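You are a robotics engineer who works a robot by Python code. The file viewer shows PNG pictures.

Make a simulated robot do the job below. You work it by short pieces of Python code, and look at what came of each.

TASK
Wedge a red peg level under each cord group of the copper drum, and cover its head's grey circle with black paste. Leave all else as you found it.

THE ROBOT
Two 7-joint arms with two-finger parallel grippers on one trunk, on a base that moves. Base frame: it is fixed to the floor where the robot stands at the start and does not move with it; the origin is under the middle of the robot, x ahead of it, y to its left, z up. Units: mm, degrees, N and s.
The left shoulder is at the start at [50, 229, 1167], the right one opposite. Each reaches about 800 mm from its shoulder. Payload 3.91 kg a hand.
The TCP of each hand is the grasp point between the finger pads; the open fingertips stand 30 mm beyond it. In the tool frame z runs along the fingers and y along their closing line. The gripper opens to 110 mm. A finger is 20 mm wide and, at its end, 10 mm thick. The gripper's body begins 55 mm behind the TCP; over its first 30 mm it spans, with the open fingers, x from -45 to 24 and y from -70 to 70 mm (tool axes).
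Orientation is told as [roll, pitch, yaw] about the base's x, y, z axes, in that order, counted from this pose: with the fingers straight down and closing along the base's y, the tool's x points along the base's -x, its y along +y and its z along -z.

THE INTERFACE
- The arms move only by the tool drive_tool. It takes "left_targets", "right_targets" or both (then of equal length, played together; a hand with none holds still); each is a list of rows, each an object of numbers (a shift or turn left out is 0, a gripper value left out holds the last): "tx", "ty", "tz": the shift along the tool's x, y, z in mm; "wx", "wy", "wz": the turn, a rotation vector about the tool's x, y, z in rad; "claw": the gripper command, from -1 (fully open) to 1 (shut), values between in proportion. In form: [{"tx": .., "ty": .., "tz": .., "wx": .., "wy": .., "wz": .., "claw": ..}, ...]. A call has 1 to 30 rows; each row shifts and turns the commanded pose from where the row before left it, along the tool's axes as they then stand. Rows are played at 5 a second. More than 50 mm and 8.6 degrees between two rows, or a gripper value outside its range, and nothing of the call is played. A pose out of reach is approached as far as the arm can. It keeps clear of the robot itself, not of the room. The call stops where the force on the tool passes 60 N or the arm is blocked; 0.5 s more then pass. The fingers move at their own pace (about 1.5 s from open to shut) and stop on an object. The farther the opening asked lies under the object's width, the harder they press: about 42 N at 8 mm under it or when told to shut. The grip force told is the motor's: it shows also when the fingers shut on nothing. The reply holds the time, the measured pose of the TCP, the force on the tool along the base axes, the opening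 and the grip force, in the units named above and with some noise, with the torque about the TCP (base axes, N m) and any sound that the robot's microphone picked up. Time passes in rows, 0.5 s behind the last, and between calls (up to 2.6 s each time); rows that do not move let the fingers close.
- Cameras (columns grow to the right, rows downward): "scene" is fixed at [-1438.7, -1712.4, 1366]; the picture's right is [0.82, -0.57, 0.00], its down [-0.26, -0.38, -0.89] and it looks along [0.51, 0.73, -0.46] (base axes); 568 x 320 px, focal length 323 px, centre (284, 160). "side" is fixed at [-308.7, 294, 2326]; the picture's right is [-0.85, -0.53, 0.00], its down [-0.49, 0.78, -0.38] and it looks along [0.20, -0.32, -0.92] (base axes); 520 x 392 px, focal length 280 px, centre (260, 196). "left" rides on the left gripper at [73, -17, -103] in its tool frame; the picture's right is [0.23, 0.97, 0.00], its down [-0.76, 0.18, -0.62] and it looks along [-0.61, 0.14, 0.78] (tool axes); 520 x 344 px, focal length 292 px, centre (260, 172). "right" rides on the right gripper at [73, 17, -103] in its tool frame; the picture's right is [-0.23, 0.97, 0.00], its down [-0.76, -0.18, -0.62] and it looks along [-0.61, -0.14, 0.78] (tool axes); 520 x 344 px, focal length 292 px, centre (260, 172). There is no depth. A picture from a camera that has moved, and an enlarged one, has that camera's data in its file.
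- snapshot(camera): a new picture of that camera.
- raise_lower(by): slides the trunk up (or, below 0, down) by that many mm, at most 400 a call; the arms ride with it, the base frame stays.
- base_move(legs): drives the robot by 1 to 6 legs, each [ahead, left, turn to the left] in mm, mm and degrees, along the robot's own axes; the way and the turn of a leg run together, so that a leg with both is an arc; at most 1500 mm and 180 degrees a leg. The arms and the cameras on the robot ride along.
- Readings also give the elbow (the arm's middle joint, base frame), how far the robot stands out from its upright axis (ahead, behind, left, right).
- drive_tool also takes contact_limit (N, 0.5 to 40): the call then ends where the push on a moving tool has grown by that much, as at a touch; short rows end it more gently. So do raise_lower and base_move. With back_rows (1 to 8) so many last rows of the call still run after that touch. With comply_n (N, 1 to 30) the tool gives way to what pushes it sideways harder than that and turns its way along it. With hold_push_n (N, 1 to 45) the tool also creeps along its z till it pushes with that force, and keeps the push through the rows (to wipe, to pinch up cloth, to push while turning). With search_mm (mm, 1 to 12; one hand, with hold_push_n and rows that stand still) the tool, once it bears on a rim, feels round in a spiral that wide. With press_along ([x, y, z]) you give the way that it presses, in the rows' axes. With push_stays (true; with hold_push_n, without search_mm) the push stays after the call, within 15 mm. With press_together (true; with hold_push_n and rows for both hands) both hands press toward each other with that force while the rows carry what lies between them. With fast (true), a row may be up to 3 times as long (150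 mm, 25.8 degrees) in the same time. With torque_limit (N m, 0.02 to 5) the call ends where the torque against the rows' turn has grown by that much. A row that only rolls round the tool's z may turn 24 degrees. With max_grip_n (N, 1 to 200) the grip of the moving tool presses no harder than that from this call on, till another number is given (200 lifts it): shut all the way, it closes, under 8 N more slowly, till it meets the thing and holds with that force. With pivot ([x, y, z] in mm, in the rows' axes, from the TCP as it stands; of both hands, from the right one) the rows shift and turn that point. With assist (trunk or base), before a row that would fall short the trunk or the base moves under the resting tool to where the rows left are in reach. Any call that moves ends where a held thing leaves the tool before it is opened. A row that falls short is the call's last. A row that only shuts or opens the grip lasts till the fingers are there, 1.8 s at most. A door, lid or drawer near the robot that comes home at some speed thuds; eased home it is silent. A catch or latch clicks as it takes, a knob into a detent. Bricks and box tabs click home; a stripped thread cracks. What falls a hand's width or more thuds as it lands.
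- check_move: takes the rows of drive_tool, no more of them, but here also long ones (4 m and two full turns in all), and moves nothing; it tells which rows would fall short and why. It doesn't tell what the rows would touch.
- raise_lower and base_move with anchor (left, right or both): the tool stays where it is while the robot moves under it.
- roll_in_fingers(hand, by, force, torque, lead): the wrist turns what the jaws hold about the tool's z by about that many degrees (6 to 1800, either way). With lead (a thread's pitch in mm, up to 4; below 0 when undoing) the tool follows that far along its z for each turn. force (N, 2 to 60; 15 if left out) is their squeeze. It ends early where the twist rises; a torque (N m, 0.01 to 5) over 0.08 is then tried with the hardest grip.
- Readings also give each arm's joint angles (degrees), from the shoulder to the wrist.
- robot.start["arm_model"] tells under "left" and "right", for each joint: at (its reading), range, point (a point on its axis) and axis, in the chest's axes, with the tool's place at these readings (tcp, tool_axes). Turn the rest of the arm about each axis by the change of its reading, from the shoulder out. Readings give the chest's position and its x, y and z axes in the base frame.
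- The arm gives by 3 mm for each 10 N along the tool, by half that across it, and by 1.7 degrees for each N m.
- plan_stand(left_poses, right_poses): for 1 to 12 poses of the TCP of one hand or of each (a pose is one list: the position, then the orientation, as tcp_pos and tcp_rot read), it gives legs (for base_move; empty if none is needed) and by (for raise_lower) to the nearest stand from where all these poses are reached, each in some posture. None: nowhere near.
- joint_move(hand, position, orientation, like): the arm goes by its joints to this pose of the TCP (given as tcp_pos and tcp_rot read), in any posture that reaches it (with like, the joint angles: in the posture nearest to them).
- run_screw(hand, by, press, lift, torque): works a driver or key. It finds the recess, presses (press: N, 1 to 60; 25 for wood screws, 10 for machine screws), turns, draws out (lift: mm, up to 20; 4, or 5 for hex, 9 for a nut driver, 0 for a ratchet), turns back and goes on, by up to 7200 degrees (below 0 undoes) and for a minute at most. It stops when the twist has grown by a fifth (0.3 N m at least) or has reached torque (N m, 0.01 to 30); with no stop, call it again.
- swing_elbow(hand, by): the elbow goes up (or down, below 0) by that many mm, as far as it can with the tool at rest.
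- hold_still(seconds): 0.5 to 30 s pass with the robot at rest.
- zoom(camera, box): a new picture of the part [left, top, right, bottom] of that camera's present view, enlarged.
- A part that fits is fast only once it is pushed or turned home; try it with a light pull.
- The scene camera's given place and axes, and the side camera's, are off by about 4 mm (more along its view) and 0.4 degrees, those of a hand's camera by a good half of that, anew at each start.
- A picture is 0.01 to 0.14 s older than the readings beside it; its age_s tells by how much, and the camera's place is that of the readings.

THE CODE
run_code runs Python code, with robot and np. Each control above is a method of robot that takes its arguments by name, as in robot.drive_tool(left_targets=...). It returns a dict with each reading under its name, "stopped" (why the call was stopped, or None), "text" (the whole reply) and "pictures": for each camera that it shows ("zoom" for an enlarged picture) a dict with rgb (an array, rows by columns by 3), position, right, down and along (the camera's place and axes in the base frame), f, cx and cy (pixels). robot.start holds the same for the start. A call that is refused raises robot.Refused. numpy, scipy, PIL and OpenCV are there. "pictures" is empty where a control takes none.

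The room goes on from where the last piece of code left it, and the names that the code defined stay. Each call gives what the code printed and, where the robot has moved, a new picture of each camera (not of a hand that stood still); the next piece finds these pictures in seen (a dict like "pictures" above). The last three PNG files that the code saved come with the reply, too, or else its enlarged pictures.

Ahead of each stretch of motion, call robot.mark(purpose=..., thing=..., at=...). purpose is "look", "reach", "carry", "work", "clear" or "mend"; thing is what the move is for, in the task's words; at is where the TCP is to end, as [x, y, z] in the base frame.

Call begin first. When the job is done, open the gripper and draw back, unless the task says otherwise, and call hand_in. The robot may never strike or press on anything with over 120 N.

Request:
begin()

```text
The code runs in /workdir/runs/start0.
clock: 0.0
left_tcp_pos: [480.1, -4.6, 1068.1]
left_tcp_rot: [-0.1, 0.1, 0.1]
left_wrist_force: [0.5, 0.1, -0.2]
left_wrist_torque: [0.03, -0.04, -0.02]
left_finger_gap: 109.9
left_gripper_force: 0.0
left_joint angles: [103.5, 10.3, -92.1, 78.1, -77.1, 93.0, -112.0]
left_elbow: [350.9, 265.4, 1238.3]
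right_tcp_pos: [378.3, -295.0, 1107.0]
right_tcp_rot: [0.0, 0.0, 0.0]
right_wrist_force: [0.1, -0.1, 0.2]
right_wrist_torque: [0.0, 0.0, -0.01]
right_finger_gap: 109.9
right_gripper_force: 0.0
right_joint angles: [-22.1, 126.8, 31.4, 115.4, -57.5, 79.7, -140.5]
right_elbow: [138.7, -472.1, 1340.6]
trunk travel left (down, up): [-387.0, 116.0]
robot x, y, heading: [-2.4, 2.0, 0.1]
stands out: [526.0, 295.0, 324.0, 546.0]
chest position: [-0.3, 0.6, 1166.3]
chest axes: [[1.0, 0.0, 0.0], [0.0, 1.0, 0.0], [0.0, 0.0, 1.0]]
at 0 s; pictures: scene, right, left, side
```

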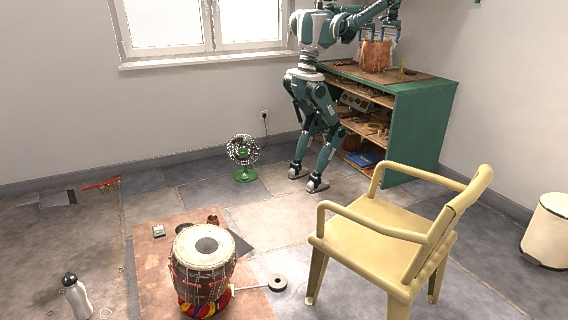

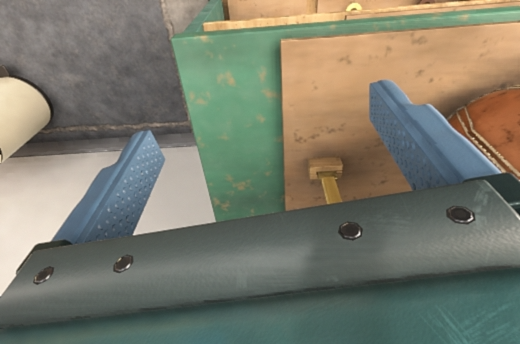

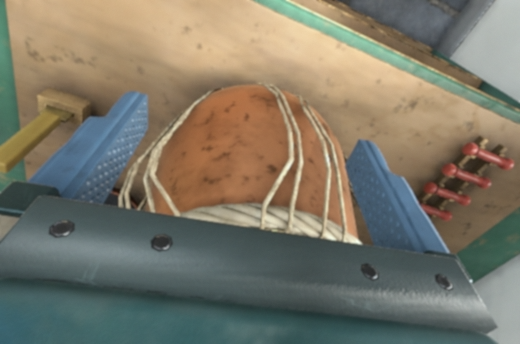

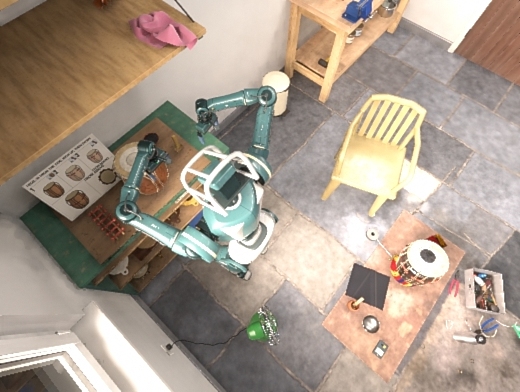

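```python
from PIL import Image
def sv(p,name,s=1):
    im=Image.fromarray(p['rgb'])
    if s!=1: im=im.resize((int(im.width*s),int(im.height*s)),Image.LANCZOS)
    im.save(name)
z=robot.zoom(camera='side',box=[15,125,135,225]); print(z['text']); print(z['pictures']['zoom']['rgb'].shape)
sv(z['pictures']['zoom'],'a.png',2)
z=robot.zoom(camera='side',box=[75,110,215,250]); sv(z['pictures']['zoom'],'b.png',2)
z=robot.zoom(camera='scene',box=[320,15,440,95]); sv(z['pictures']['zoom'],'c.png',2)
print(robot.start.keys()); print(robot.start['arm_model'])
```

```text
3.92 times; it has an f, cx and cy of its own
(392, 520, 3)
dict_keys(['stopped', 'text', 'clock', 'left_tcp_pos', 'left_tcp_rot', 'left_wrist_force', 'left_wrist_torque', 'left_finger_gap', 'left_gripper_force', 'left_joint angles', 'left_elbow', 'right_tcp_pos', 'right_tcp_rot', 'right_wrist_force', 'right_wrist_torque', 'right_finger_gap', 'right_gripper_force', 'right_joint angles', 'right_elbow', 'trunk travel left (down, up)', 'robot x, y, heading', 'stands out', 'chest position', 'chest axes', 'pictures', 'arm_model'])
{'left': {'at': [103.49, 10.28, -92.1, 78.12, -77.1, 93.03, -111.98], 'range': [[-66.0, 170.0], [-23.0, 147.0], [-147.0, 147.0], [2.0, 144.0], [-164.0, 164.0], [-115.0, 115.0], [-172.0, 172.0]], 'point': [[50.0, 164.6, 0.0], [50.0, 229.0, 0.0], [139.0, 245.6, 21.3], [350.2, 264.7, 71.3], [404.2, 183.4, 80.8], [480.8, -5.4, 91.7], [480.8, -5.4, 36.7]], 'axis': [[0.0, -1.0, 0.0], [-0.2333, 0.0, 0.9724], [-0.9568, -0.1785, -0.2295], [0.2268, 0.0361, -0.9733], [-0.3751, 0.9255, -0.0531], [0.9268, 0.3757, 0.0004], [-0.0005, 0.0001, 1.0]], 'slides': [False, False, False, False, False, False, False], 'tcp': [480.8, -5.5, -98.3], 'tool_axes': [[-1.0, -0.0015, -0.0005], [-0.0015, 1.0, -0.0001], [0.0005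, -0.0001, -1.0]]}, 'right': {'at': [-22.13, 126.79, 31.41, 115.4, -57.48, 79.67, -140.5], 'range': [[-66.0, 170.0], [-23.0, 147.0], [-147.0, 147.0], [2.0, 144.0], [-164.0, 164.0], [-115.0, 115.0], [-172.0, 172.0]], 'point': [[50.0, -164.6, 0.0], [50.0, -229.0, 0.0], [71.0, -303.5, 51.6], [138.9, -471.0, 173.3], [224.0, -422.8, 166.7], [378.9, -295.2, 130.1], [378.9, -295.2, 75.1]], 'axis': [[0.0, -1.0, 0.0], [-0.9263, 0.0, 0.3768], [0.2256, -0.8008, 0.5548], [-0.2252, 0.5111, 0.8295], [0.7594, 0.6255, -0.1792], [-0.6358, 0.7719, -0.0002], [0.0003, 0.0, -1.0]], 'slides': [False, False, False, False, False, False, False], 'tcp': [379.0, -295.2, -59.9], 'tool_axes': [[-1.0, 0.0003, -0.0003], [0.0003, 1.0, 0.0], [0.0003, 0.0, -1.0]]}}
at 0 s; pictures: a.png, b.png, c.png
```

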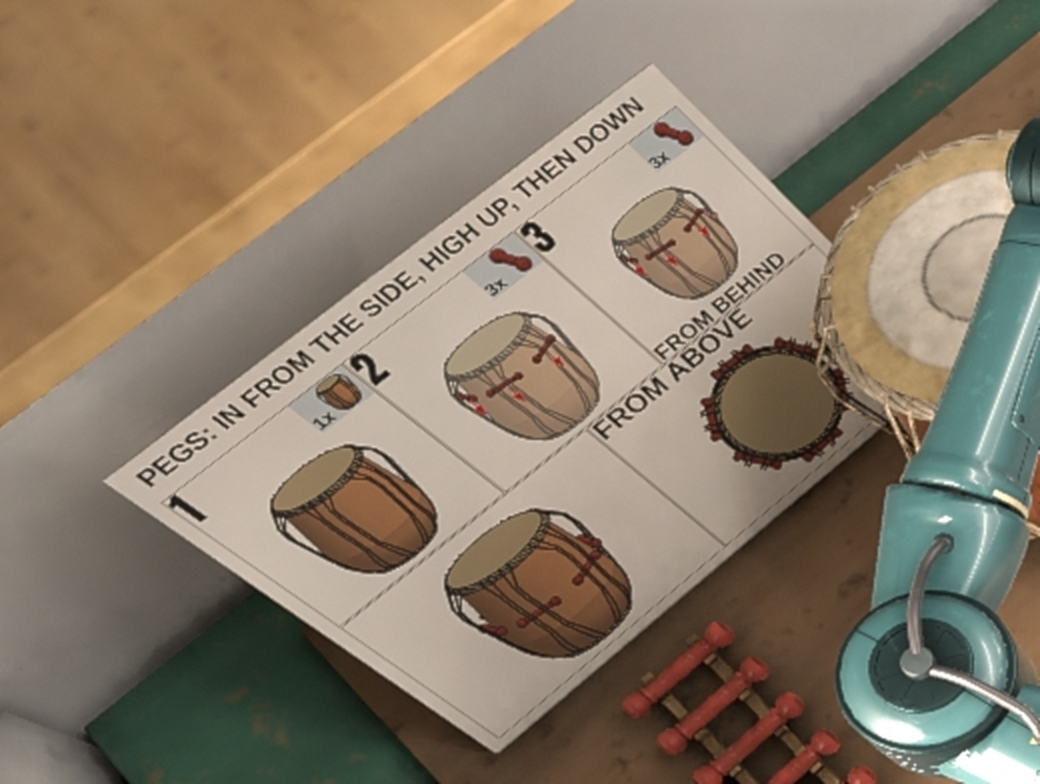

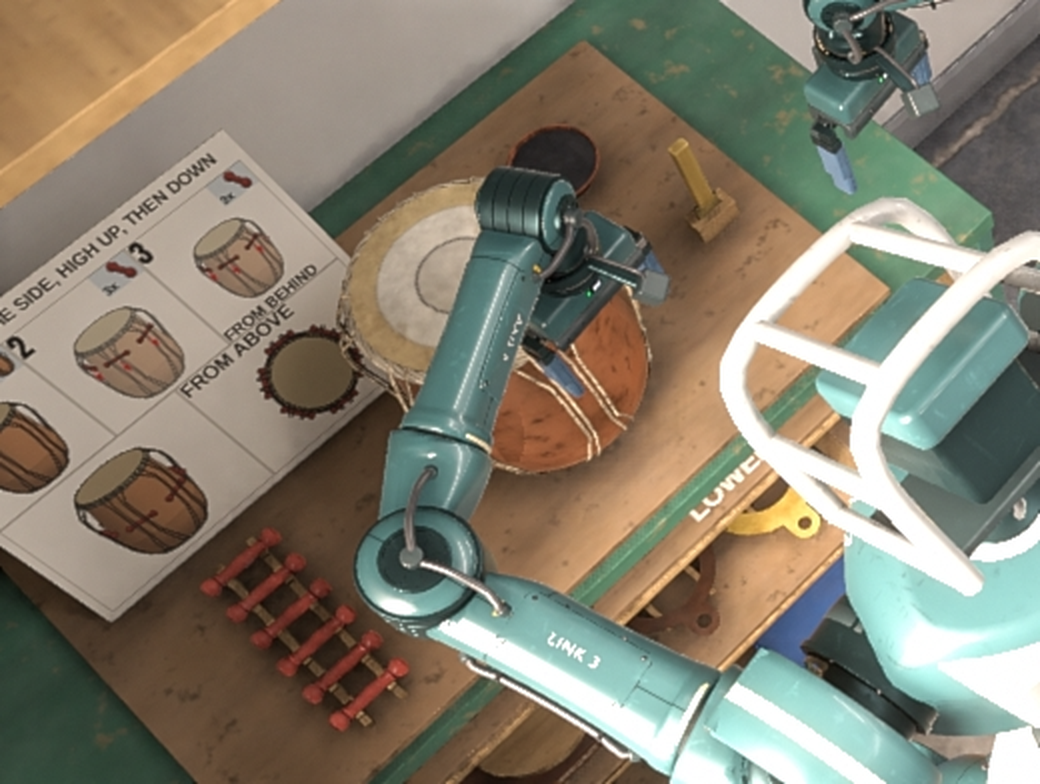

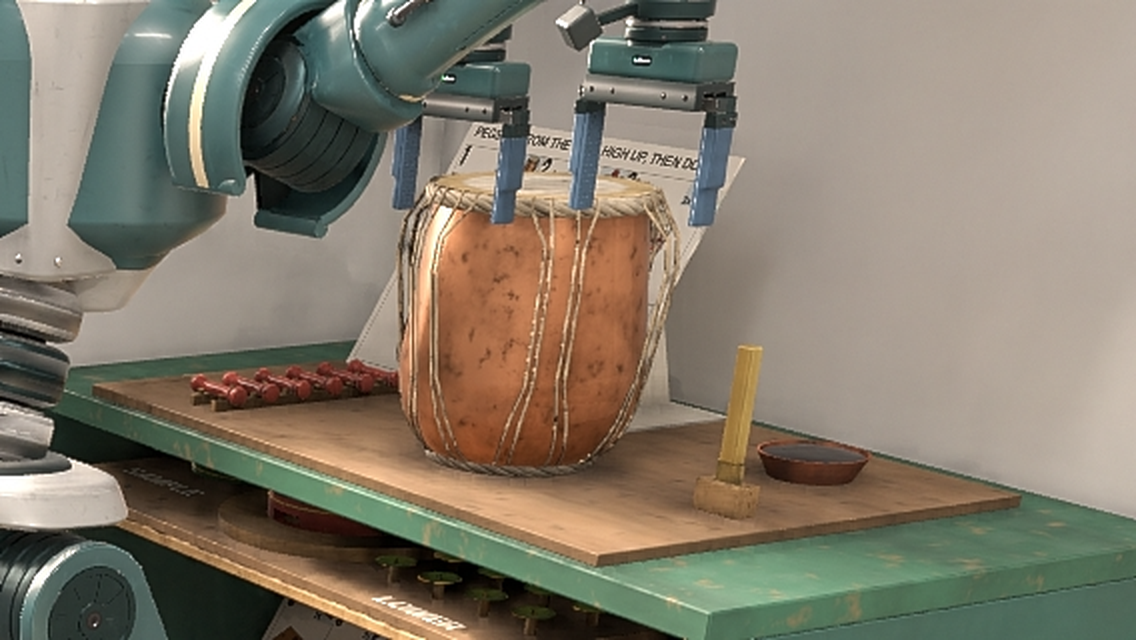

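```python
Z={}
def zm(cam,box,name,s=2):
    z=robot.zoom(camera=cam,box=box); p=z['pictures']['zoom']; Z[name]=p; sv(p,name+'.png',s); return p
zm('side',[58,150,108,190],'a')
zm('side',[80,135,125,185],'b')
zm('side',[55,175,100,210],'c')
for k in 'abc': print({q:Z[k][q] for q in Z[k] if q!='rgb'})
```

```text
{'position': array([-308.7,  294. , 2326. ]), 'right': array([-0.8457, -0.5337,  0.    ]), 'down': array([-0.4933,  0.7817, -0.3816]), 'along': array([ 0.2037, -0.3227, -0.9243]), 'f': 2744.4, 'cx': 1994.6, 'cy': 450.8, 'age_s': 0.052}
{'position': array([-308.7,  294. , 2326. ]), 'right': array([-0.8457, -0.5337,  0.    ]), 'down': array([-0.4933,  0.7817, -0.3816]), 'along': array([ 0.2037, -0.3227, -0.9243]), 'f': 2195.5, 'cx': 1494.8, 'cy': 478.2, 'age_s': 0.052}
{'position': array([-308.7,  294. , 2326. ]), 'right': array([-0.8457, -0.5337,  0.    ]), 'down': array([-0.4933,  0.7817, -0.3816]), 'along': array([ 0.2037, -0.3227, -0.9243]), 'f': 3136.5, 'cx': 2304.0, 'cy': 235.2, 'age_s': 0.052}
at 0 s; pictures: a.png, b.png, c.png
```

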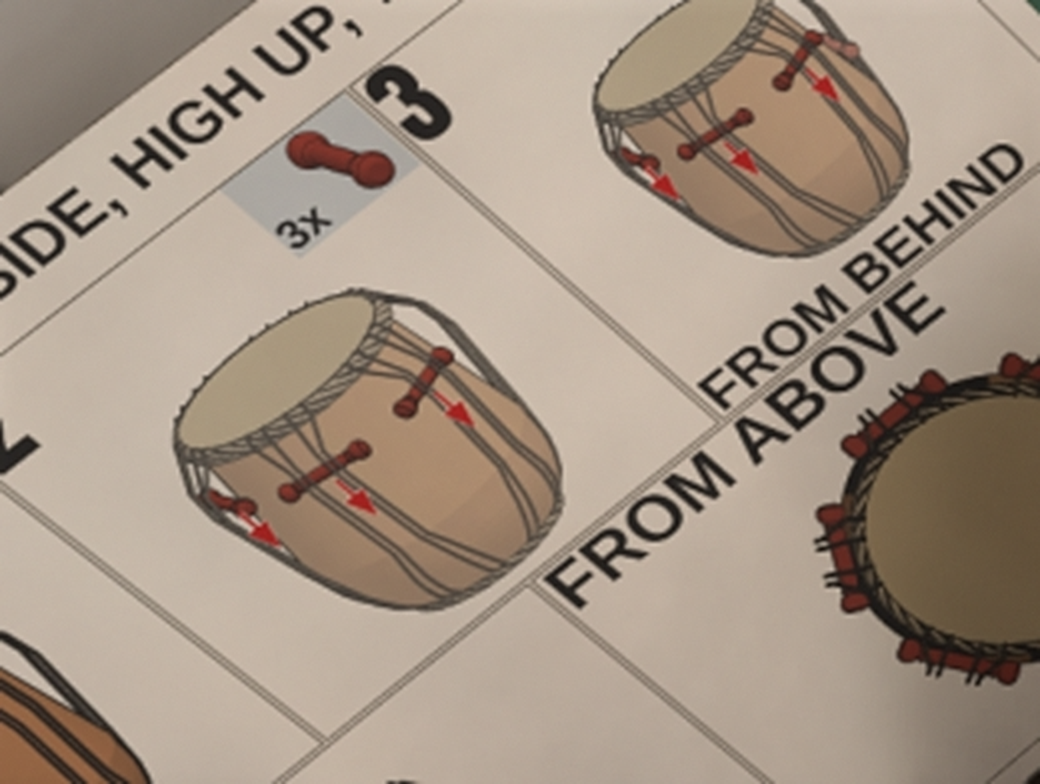

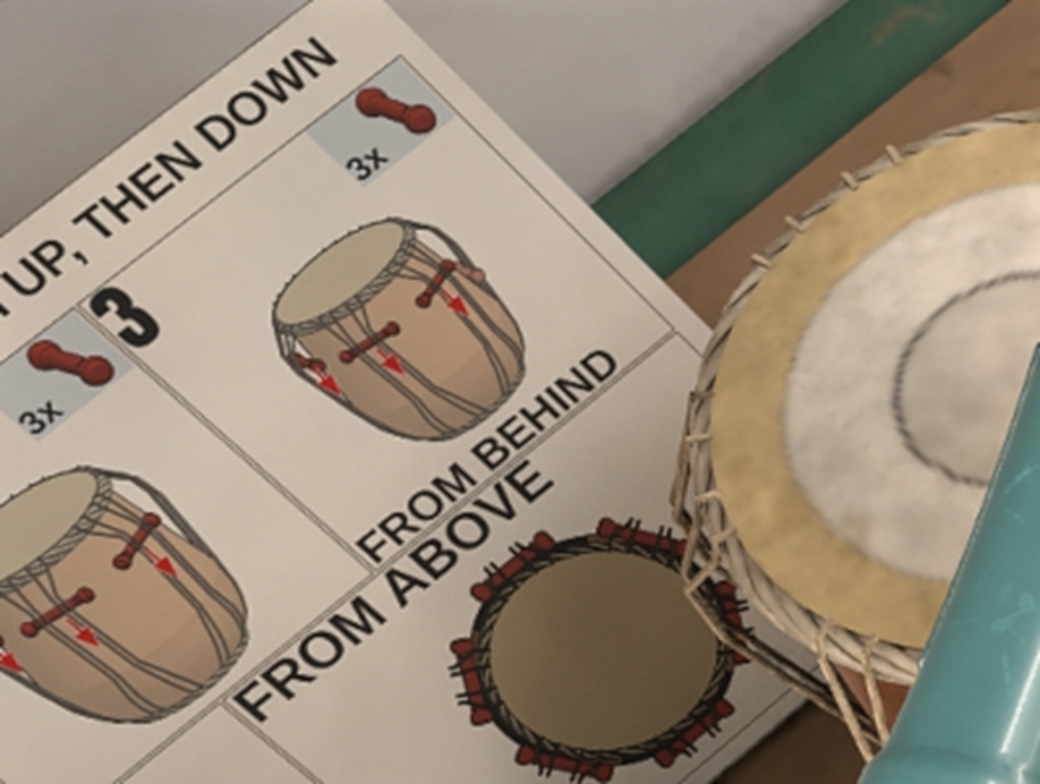

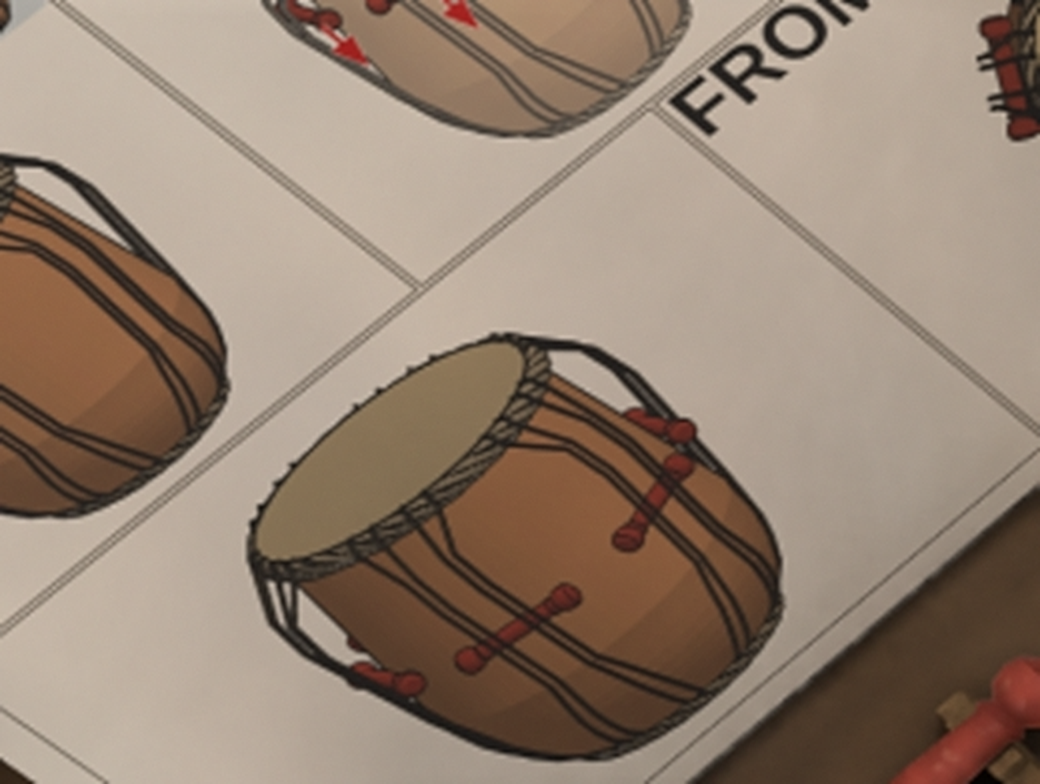

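```python
zm('scene',[350,28,402,78],'sd')
zm('scene',[333,48,373,70],'sp')
zm('scene',[385,50,425,80],'st')
for k in ['sd','sp','st']: print({q:Z[k][q] for q in Z[k] if q!='rgb'})
```

```text
{'position': array([-1438.7, -1712.4,  1366. ]), 'right': array([ 0.8214, -0.5703,  0.    ]), 'down': array([-0.2626, -0.3782, -0.8877]), 'along': array([ 0.5062,  0.7292, -0.4604]), 'f': 2066.2, 'cx': -304.8, 'cy': 844.8, 'age_s': 0.053}
{'position': array([-1438.7, -1712.4,  1366. ]), 'right': array([ 0.8214, -0.5703,  0.    ]), 'down': array([-0.2626, -0.3782, -0.8877]), 'along': array([ 0.5062,  0.7292, -0.4604]), 'f': 4584.3, 'cx': -695.8, 'cy': 1594.2, 'age_s': 0.053}
{'position': array([-1438.7, -1712.4,  1366. ]), 'right': array([ 0.8214, -0.5703,  0.    ]), 'down': array([-0.2626, -0.3782, -0.8877]), 'along': array([ 0.5062,  0.7292, -0.4604]), 'f': 3443.6, 'cx': -1006.7, 'cy': 1173.3, 'age_s': 0.053}
at 0 s; pictures: sd.png, sp.png, st.png
```

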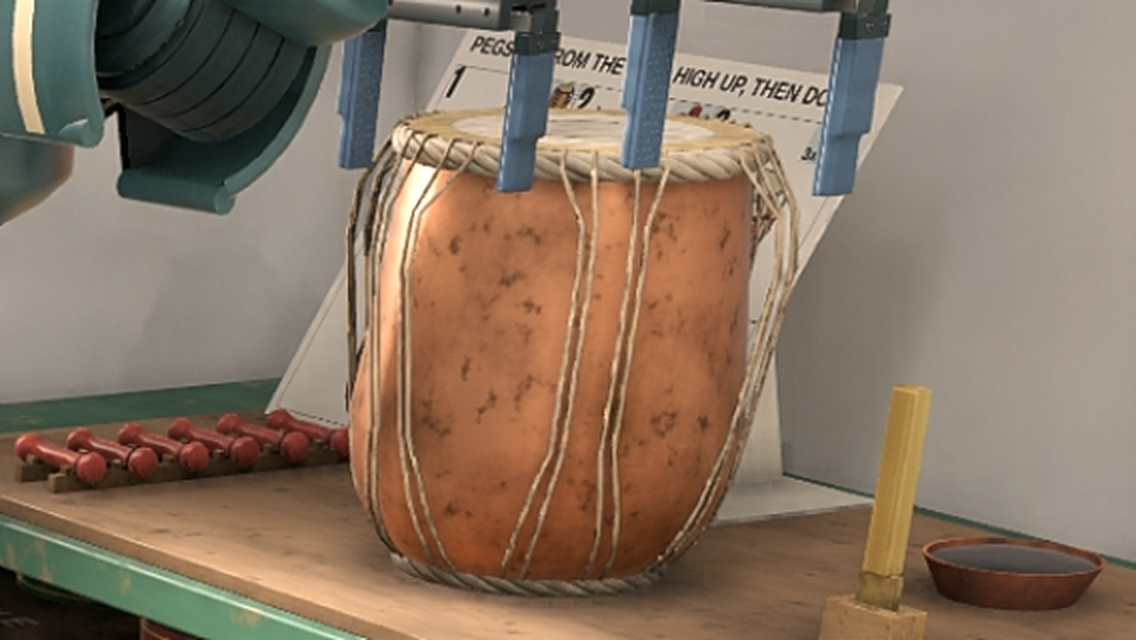

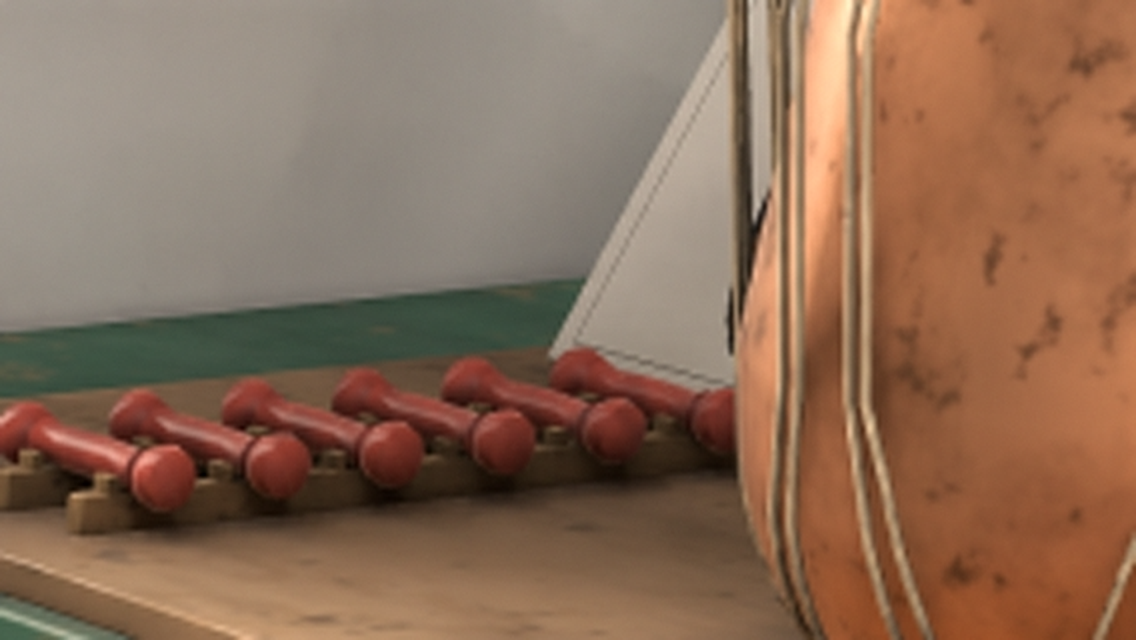

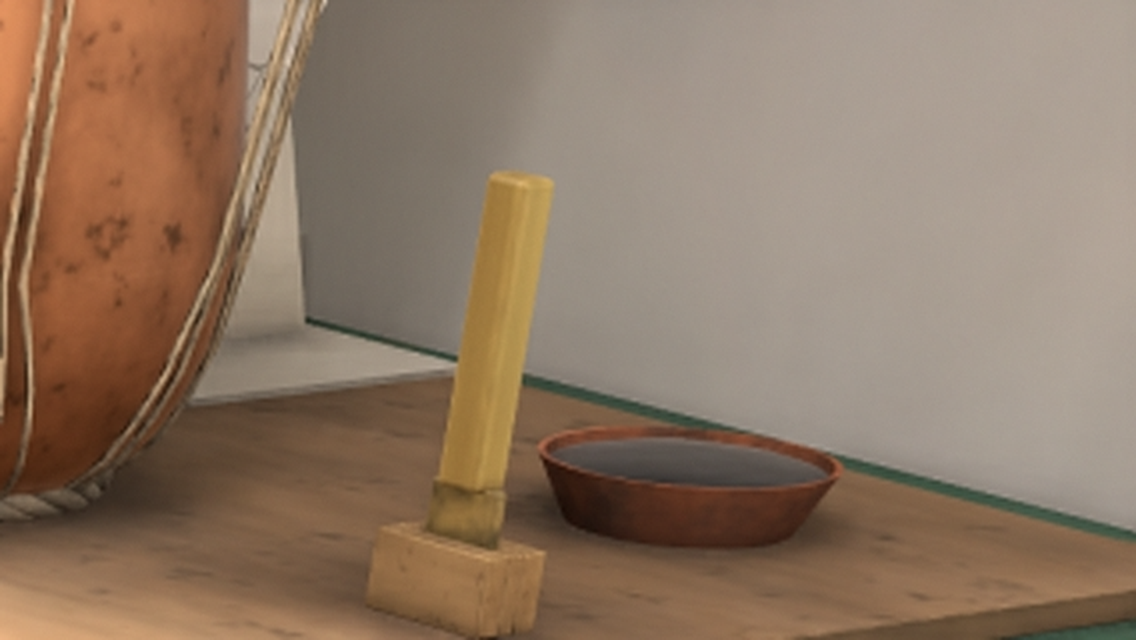

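```python
zm('left',[0,0,520,344],'l0')
zm('left',[380,110,520,240],'l1')
zm('right',[270,110,410,220],'r1')
for k in ['l0','l1','r1']: print({q:Z[k][q] for q in Z[k] if q!='rgb'}, Z[k]['rgb'].shape)
```

```text
{'position': array([ 409. ,  -23. , 1171.6]), 'right': array([-0.229 ,  0.9734,  0.0019]), 'down': array([0.7609, 0.1778, 0.624 ]), 'along': array([ 0.6071,  0.1443, -0.7815]), 'f': 291.7, 'cx': 260.0, 'cy': 172.0, 'age_s': 0.037} (344, 520, 3)
{'position': array([ 409. ,  -23. , 1171.6]), 'right': array([-0.229 ,  0.9734,  0.0019]), 'down': array([0.7609, 0.1778, 0.624 ]), 'along': array([ 0.6071,  0.1443, -0.7815]), 'f': 771.8, 'cx': -168.0, 'cy': 164.1, 'age_s': 0.037} (344, 520, 3)
{'position': array([ 307. , -278.9, 1208.5]), 'right': array([ 0.2297,  0.9733, -0.0026]), 'down': array([ 0.7615, -0.1781,  0.6232]), 'along': array([ 0.6061, -0.1451, -0.782 ]), 'f': 912.1, 'cx': 9.8, 'cy': 193.9, 'age_s': 0.024} (344, 520, 3)
at 0 s; pictures: l0.png, l1.png, r1.png
```

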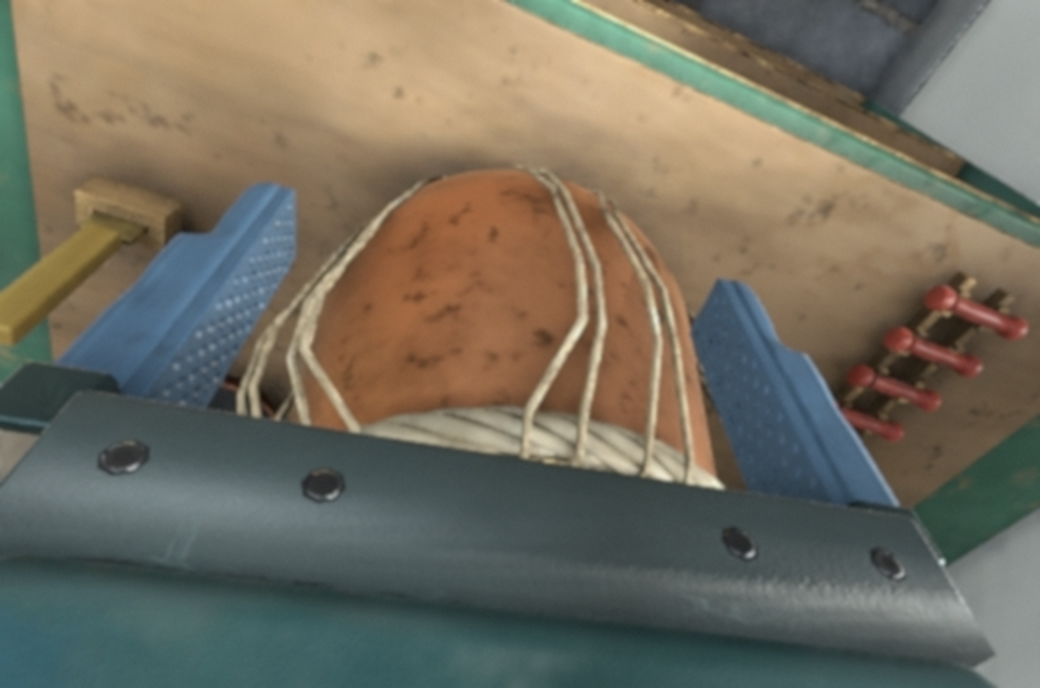

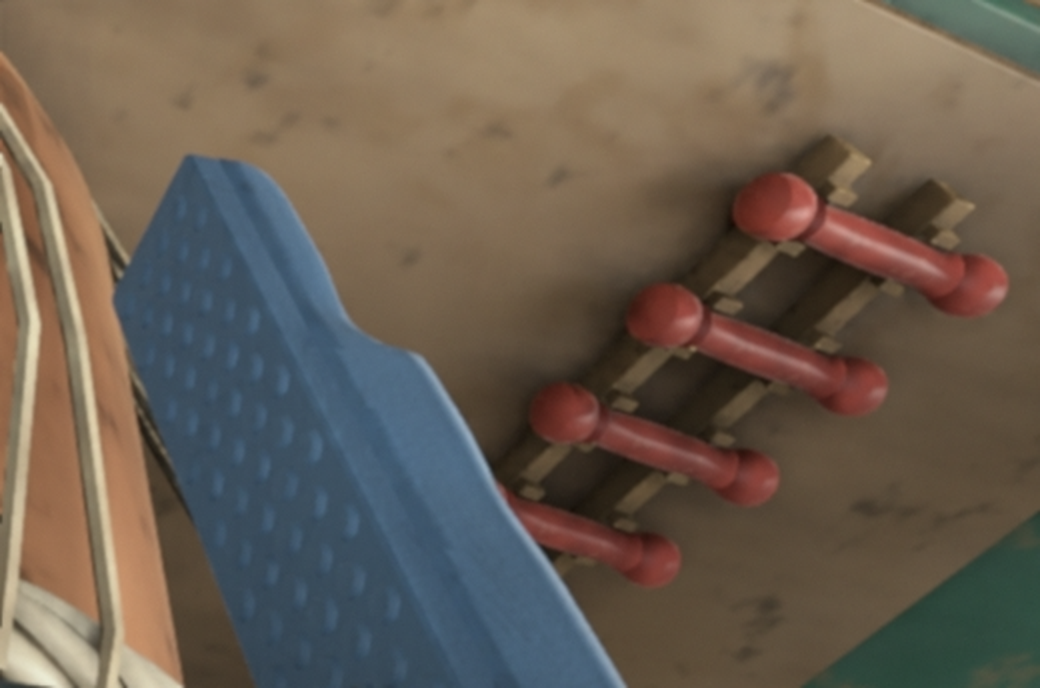

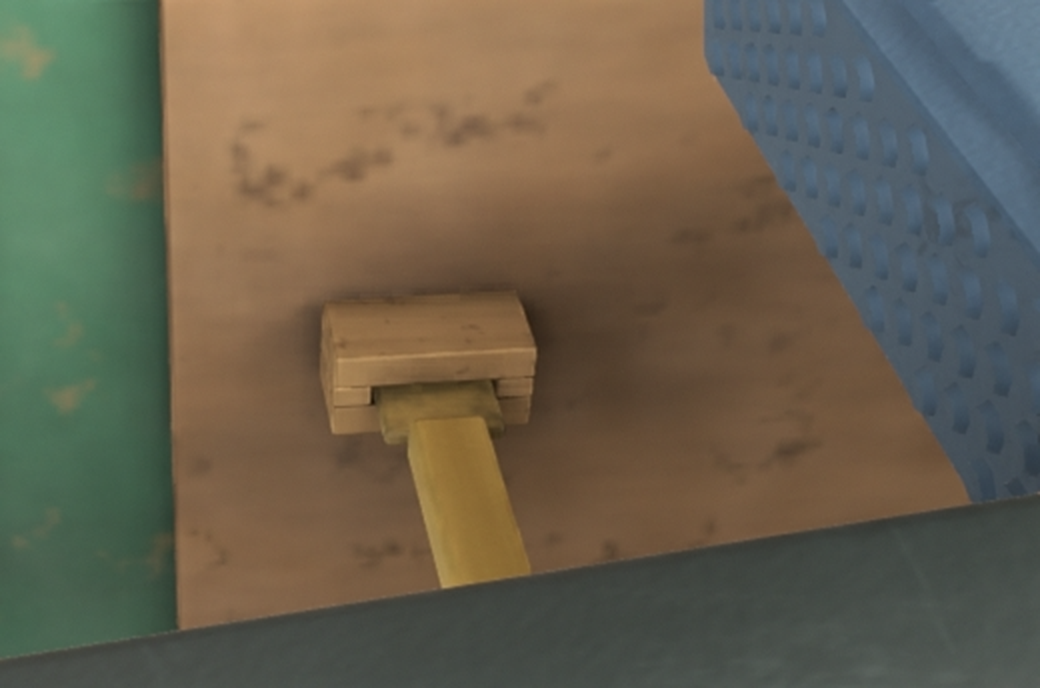

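```python
zm('side',[108,135,178,200],'od')
zm('side',[82,198,132,245],'op')
zm('side',[138,122,190,162],'ot')
for k in ['od','op','ot']: print({q:Z[k][q] for q in Z[k] if q!='rgb'}, Z[k]['rgb'].shape)
```

```text
{'position': array([-308.7,  294. , 2326. ]), 'right': array([-0.8457, -0.5337,  0.    ]), 'down': array([-0.4933,  0.7817, -0.3816]), 'along': array([ 0.2037, -0.3227, -0.9243]), 'f': 1688.9, 'cx': 965.6, 'cy': 367.9, 'age_s': 0.052} (392, 520, 3)
{'position': array([-308.7,  294. , 2326. ]), 'right': array([-0.8457, -0.5337,  0.    ]), 'down': array([-0.4933,  0.7817, -0.3816]), 'along': array([ 0.2037, -0.3227, -0.9243]), 'f': 2335.7, 'cx': 1536.1, 'cy': -16.7, 'age_s': 0.052} (392, 520, 3)
{'position': array([-308.7,  294. , 2326. ]), 'right': array([-0.8457, -0.5337,  0.    ]), 'down': array([-0.4933,  0.7817, -0.3816]), 'along': array([ 0.2037, -0.3227, -0.9243]), 'f': 2744.4, 'cx': 1200.8, 'cy': 725.2, 'age_s': 0.052} (392, 520, 3)
at 0 s; pictures: od.png, op.png, ot.png
```

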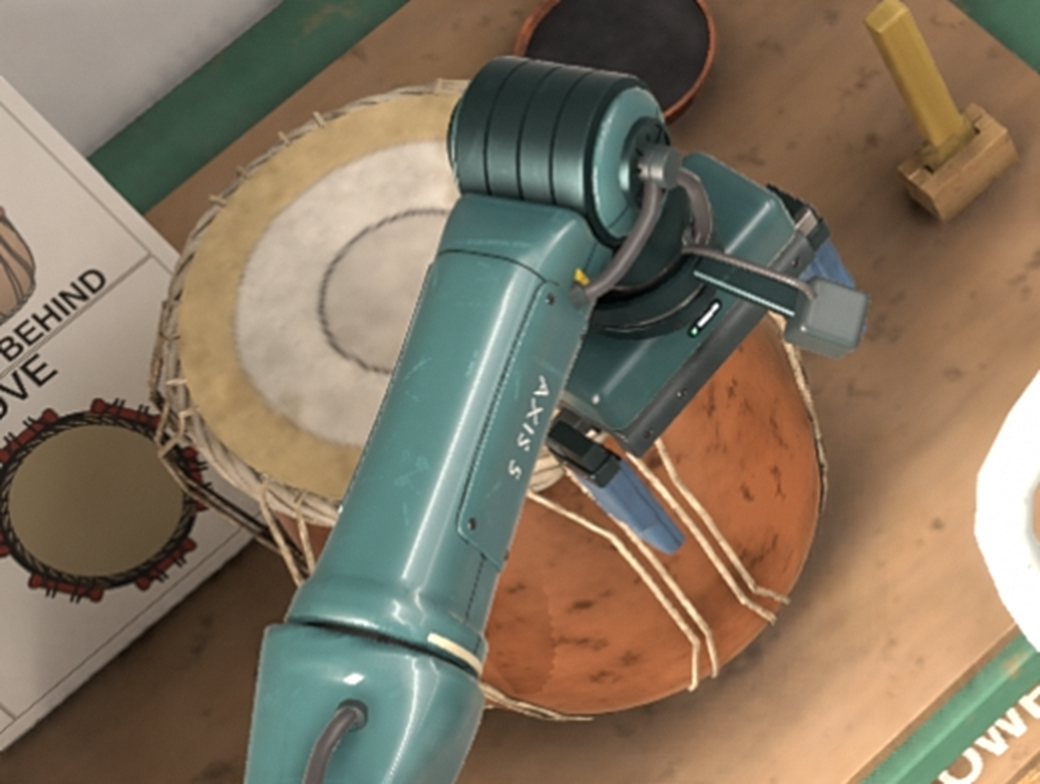

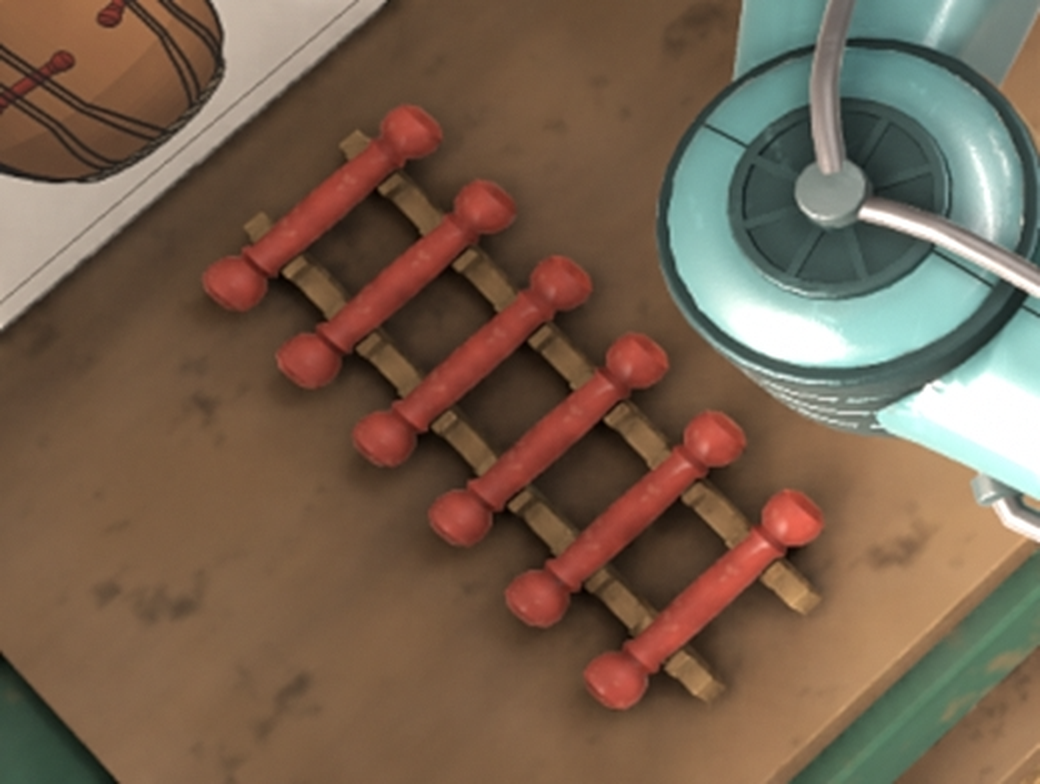

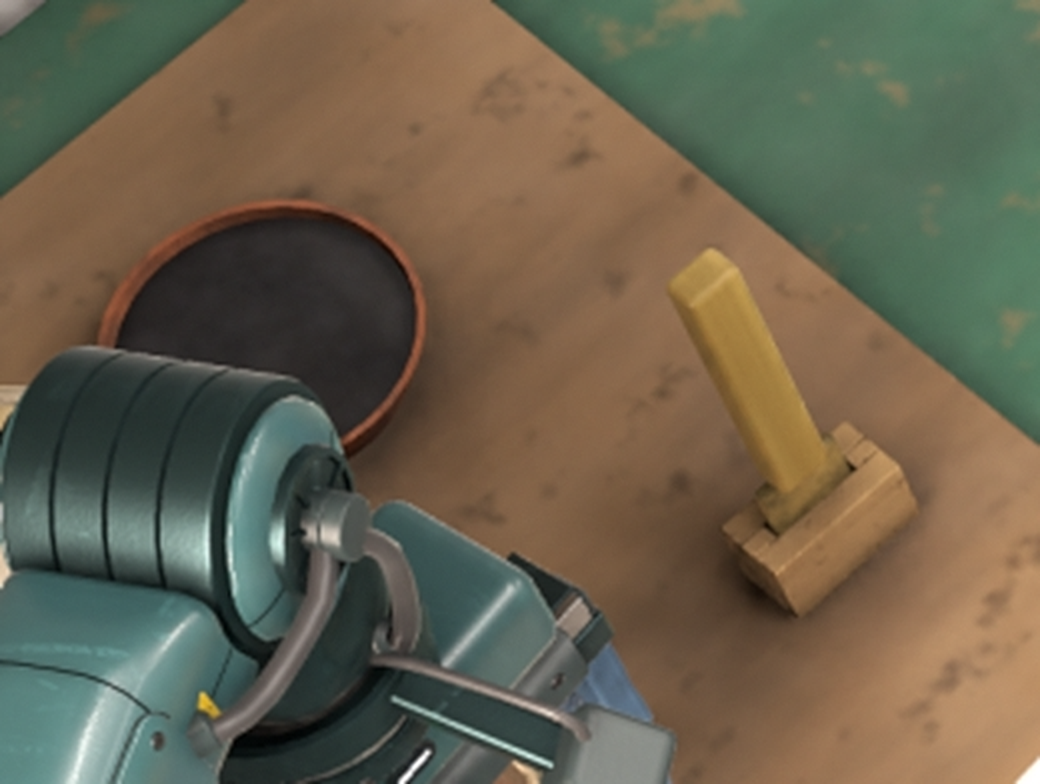

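```python
from scipy.spatial.transform import Rotation as Rot
from scipy.optimize import least_squares
import cv2
np.set_printoptions(precision=1,suppress=True,linewidth=150)
def ray(p,u,v,s=1):
    d=np.array(p['along'])+np.array(p['right'])*(u/s-p['cx'])/p['f']+np.array(p['down'])*(v/s-p['cy'])/p['f']
    return np.array(p['position'],float),d/np.linalg.norm(d)
def proj(p,X,s=1):
    X=np.asarray(X,float)-np.array(p['position']); z=X@np.array(p['along'])
    return np.stack([(X@np.array(p['right']))/z*p['f']+p['cx'],(X@np.array(p['down']))/z*p['f']+p['cy']],-1)*s
def tri(rays):
    A=np.zeros((3,3));b=np.zeros(3)
    for o,d in rays:
        M=np.eye(3)-np.outer(d,d);A+=M;b+=M@o
    X=np.linalg.solve(A,b)
    return X,np.array([np.linalg.norm(np.cross(X-o,d)) for o,d in rays])
def onz(p,u,v,z,s=1):
    o,d=ray(p,u,v,s); return o+d*(z-o[2])/d[2]
obs={
'p1r':{'l1':(776,207),'op':(792,517),'sp':(163,479)},
'p1l':{'l1':(974,286),'op':(616,679),'sp':(25,428)},
'p2r':{'l1':(664,315),'op':(714,438),'sp':(277,466)},
'p2l':{'l1':(856,386),'op':(537,597),'sp':(138,416)},
'p3r':{'l1':(564,412),'op':(637,362),'sp':(390,454)},
'p3l':{'l1':(749,477),'op':(460,516),'sp':(248,404)},
'p4l':{'l1':(653,560),'op':(384,437),'sp':(360,394)},
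'p4r':{'op':(560,284),'sp':(503,442)},
'p5r':{'op':(485,208),'sp':(613,429)},
'p5l':{'op':(308,360),'sp':(469,383)},
'p6r':{'op':(411,133),'sp':(722,420)},
'p6l':{'op':(234,282),'sp':(578,373)},
'htop':{'ot':(704,276),'st':(521,179)},
'blk_nr_top':{'ot':(899,464),'st':(503,560),'r1':(335,358),'l0':(75,191)},
'blk_nl_top':{'ot':(775,573),'st':(381,532),'r1':(536,347),'l0':(167,213)},
'blk_nl_bot':{'ot':(798,615),'st':(366,604),'r1':(517,292),'l0':(181,202)},
'blk_nr_bot':{'ot':(918,511),'r1':(326,304),'l0':(96,179)},
}
for k,o in obs.items():
    print(k,*tri([ray(Z[c],*uv,2) for c,uv in o.items()]))
```

```text
p1r [566.2 341.1 814.8] [9.4 3.8 7.8]
p1l [576.2 413.3 817.1] [9.5 4.  8. ]
p2r [606.7 334.1 815.7] [9.7 3.6 7.8]
p2l [616.8 406.2 817.7] [9.4 3.5 7.9]
p3r [647.1 327.4 816.1] [9.8 3.8 7.4]
p3l [657.2 399.2 818.5] [9.7 3.1 8.1]
p4l [697.9 392.3 818.8] [9.3 3.  7.5]
p4r [680.9 322.1 820.2] [0.8 0.8]
p5r [721.6 315.6 820.7] [0.8 0.8]
p5l [731.6 387.3 822.7] [1.1 1.1]
p6r [762.9 309.3 820. ] [0.9 0.9]
p6l [773.  380.6 822.5] [1.1 1.1]
htop [ 623.6 -236.3  948. ] [1.3 1.3]
blk_nr_top [ 615.5 -261.8  824.5] [4.4 3.  4.6 7.1]
blk_nl_top [ 621.6 -208.6  824.1] [2.7 4.2 5.5 4.9]
blk_nl_bot [ 621.9 -208.6  800.1] [3.9 5.5 5.3 7.1]
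blk_nr_bot [ 623.7 -265.6  788.4] [6.4 0.9 7.2]
at 0 s; pictures: none, as the robot has not moved
```

```python
def Rtool(rpy):
    return Rot.from_euler('xyz',rpy,degrees=True).as_matrix()@np.diag([-1.,1,-1])
def rpy_of(R):
    return Rot.from_matrix(R@np.diag([-1.,1,-1])).as_euler('xyz',degrees=True)
S=robot.start
def up(p,s): return cv2.resize(np.ascontiguousarray(p['rgb']),None,fx=s,fy=s,interpolation=cv2.INTER_CUBIC)
def poly(im,p,P,s,col=(0,255,0),closed=False,th=1):
    q=proj(p,np.array(P,float),s)-0.5
    cv2.polylines(im,[np.round(q*16).astype(np.int32)],closed,col,th,cv2.LINE_AA,4)
def dots(im,p,P,s,col=(0,255,0),r=2):
    for q in proj(p,np.atleast_2d(np.array(P,float)),s)-0.5:
        cv2.circle(im,(int(q[0]*16),int(q[1]*16)),int(r*16),col,1,cv2.LINE_AA,4)
def fingers(im,p,pos,R,s,gap=110):
    for sg in(-1,1):
        for zz in (30,0):
            P=[pos+R@np.array([x,sg*(gap/2+y),zz]) for x,y in[(-10,0),(10,0),(10,10),(-10,10)]]
            poly(im,p,P,s,closed=True)
zm('scene',[358,22,402,44],'sf')
zm('side',[140,115,220,175],'of')
for n in ['sf','of','l0']:
    im=up(Z[n],2)
    for h in(['left','right'] if n!='l0' else ['left']):
        fingers(im,Z[n],np.array(S[h+'_tcp_pos']),Rtool(S[h+'_tcp_rot']),2)
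    Image.fromarray(im).save(n+'.png')
```

```text
at 0 s; pictures: sf.png, of.png, l0.png
```

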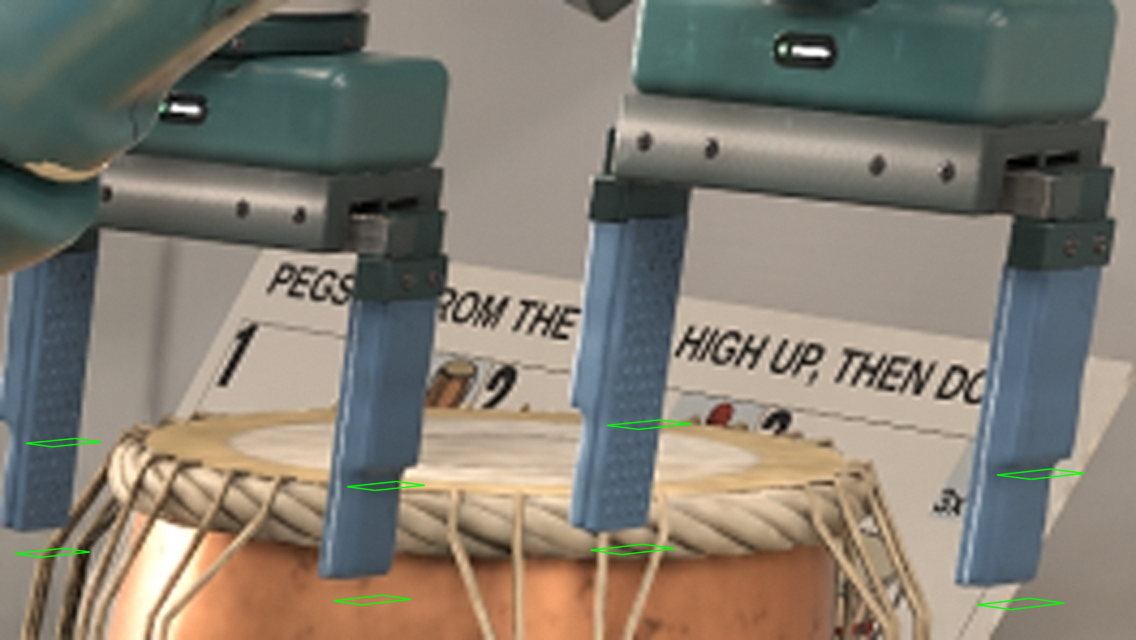

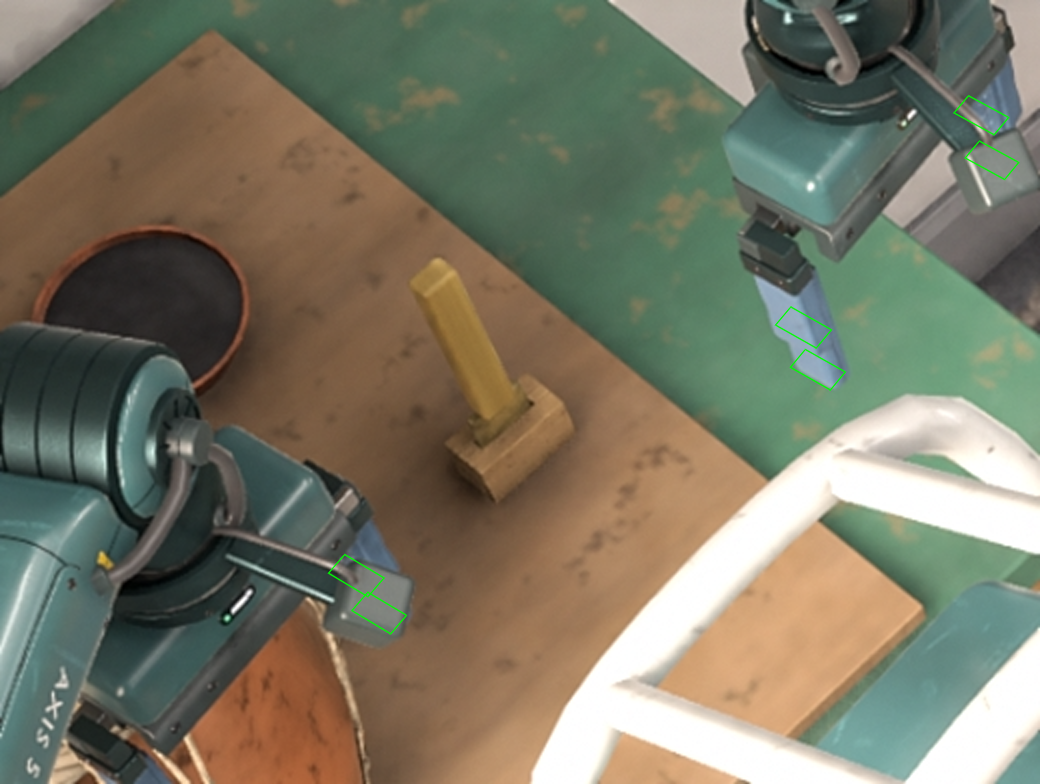

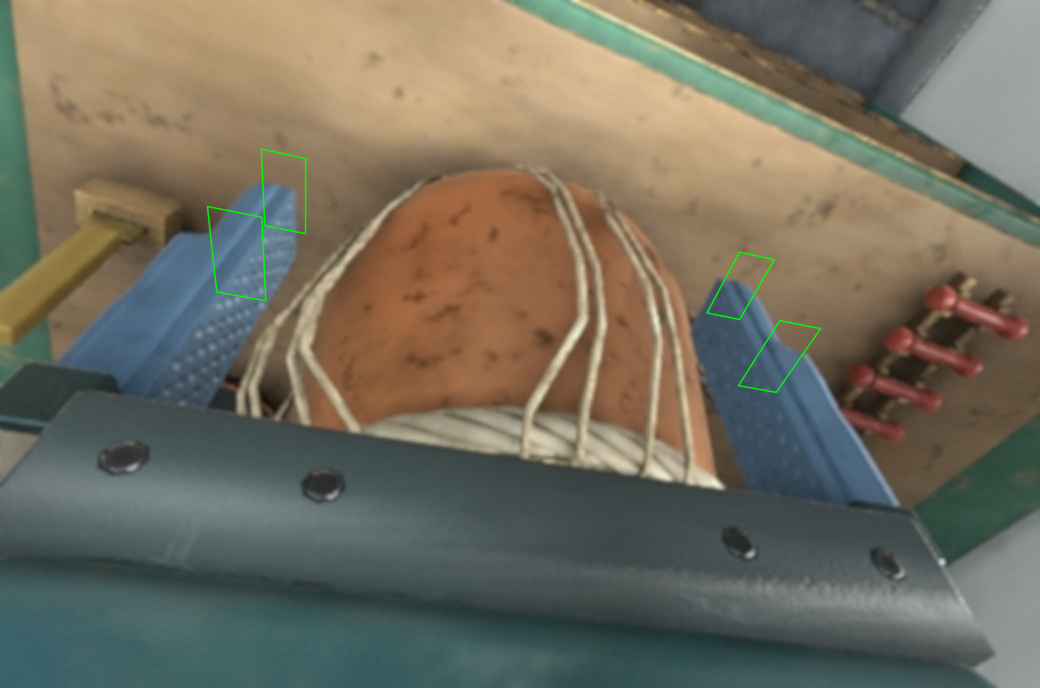

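```python
zm('right',[0,0,520,344],'r0')
im=up(Z['r0'],2); fingers(im,Z['r0'],np.array(S['right_tcp_pos']),Rtool(S['right_tcp_rot']),2); Image.fromarray(im).save('r0.png')
zm('left',[0,60,200,200],'l2')
zm('left',[230,60,430,250],'l3')
for h,n in(('left','l0'),('right','r0')):
    R=Rtool(S[h+'_tcp_rot']);p=Z[n]
    print(R.T@(p['position']-np.array(S[h+'_tcp_pos'])),np.round(R.T@p['right'],4).tolist(),np.round(R.T@p['along'],4).tolist())
```

```text
[  71.3  -18.5 -103.3] [0.2273, 0.9738, -0.0032] [-0.6087, 0.1446, 0.7802]
[  71.3   16.1 -101.5] [-0.2297, 0.9733, 0.0026] [-0.6061, -0.1451, 0.782]
at 0 s; pictures: r0.png, l2.png, l3.png
```

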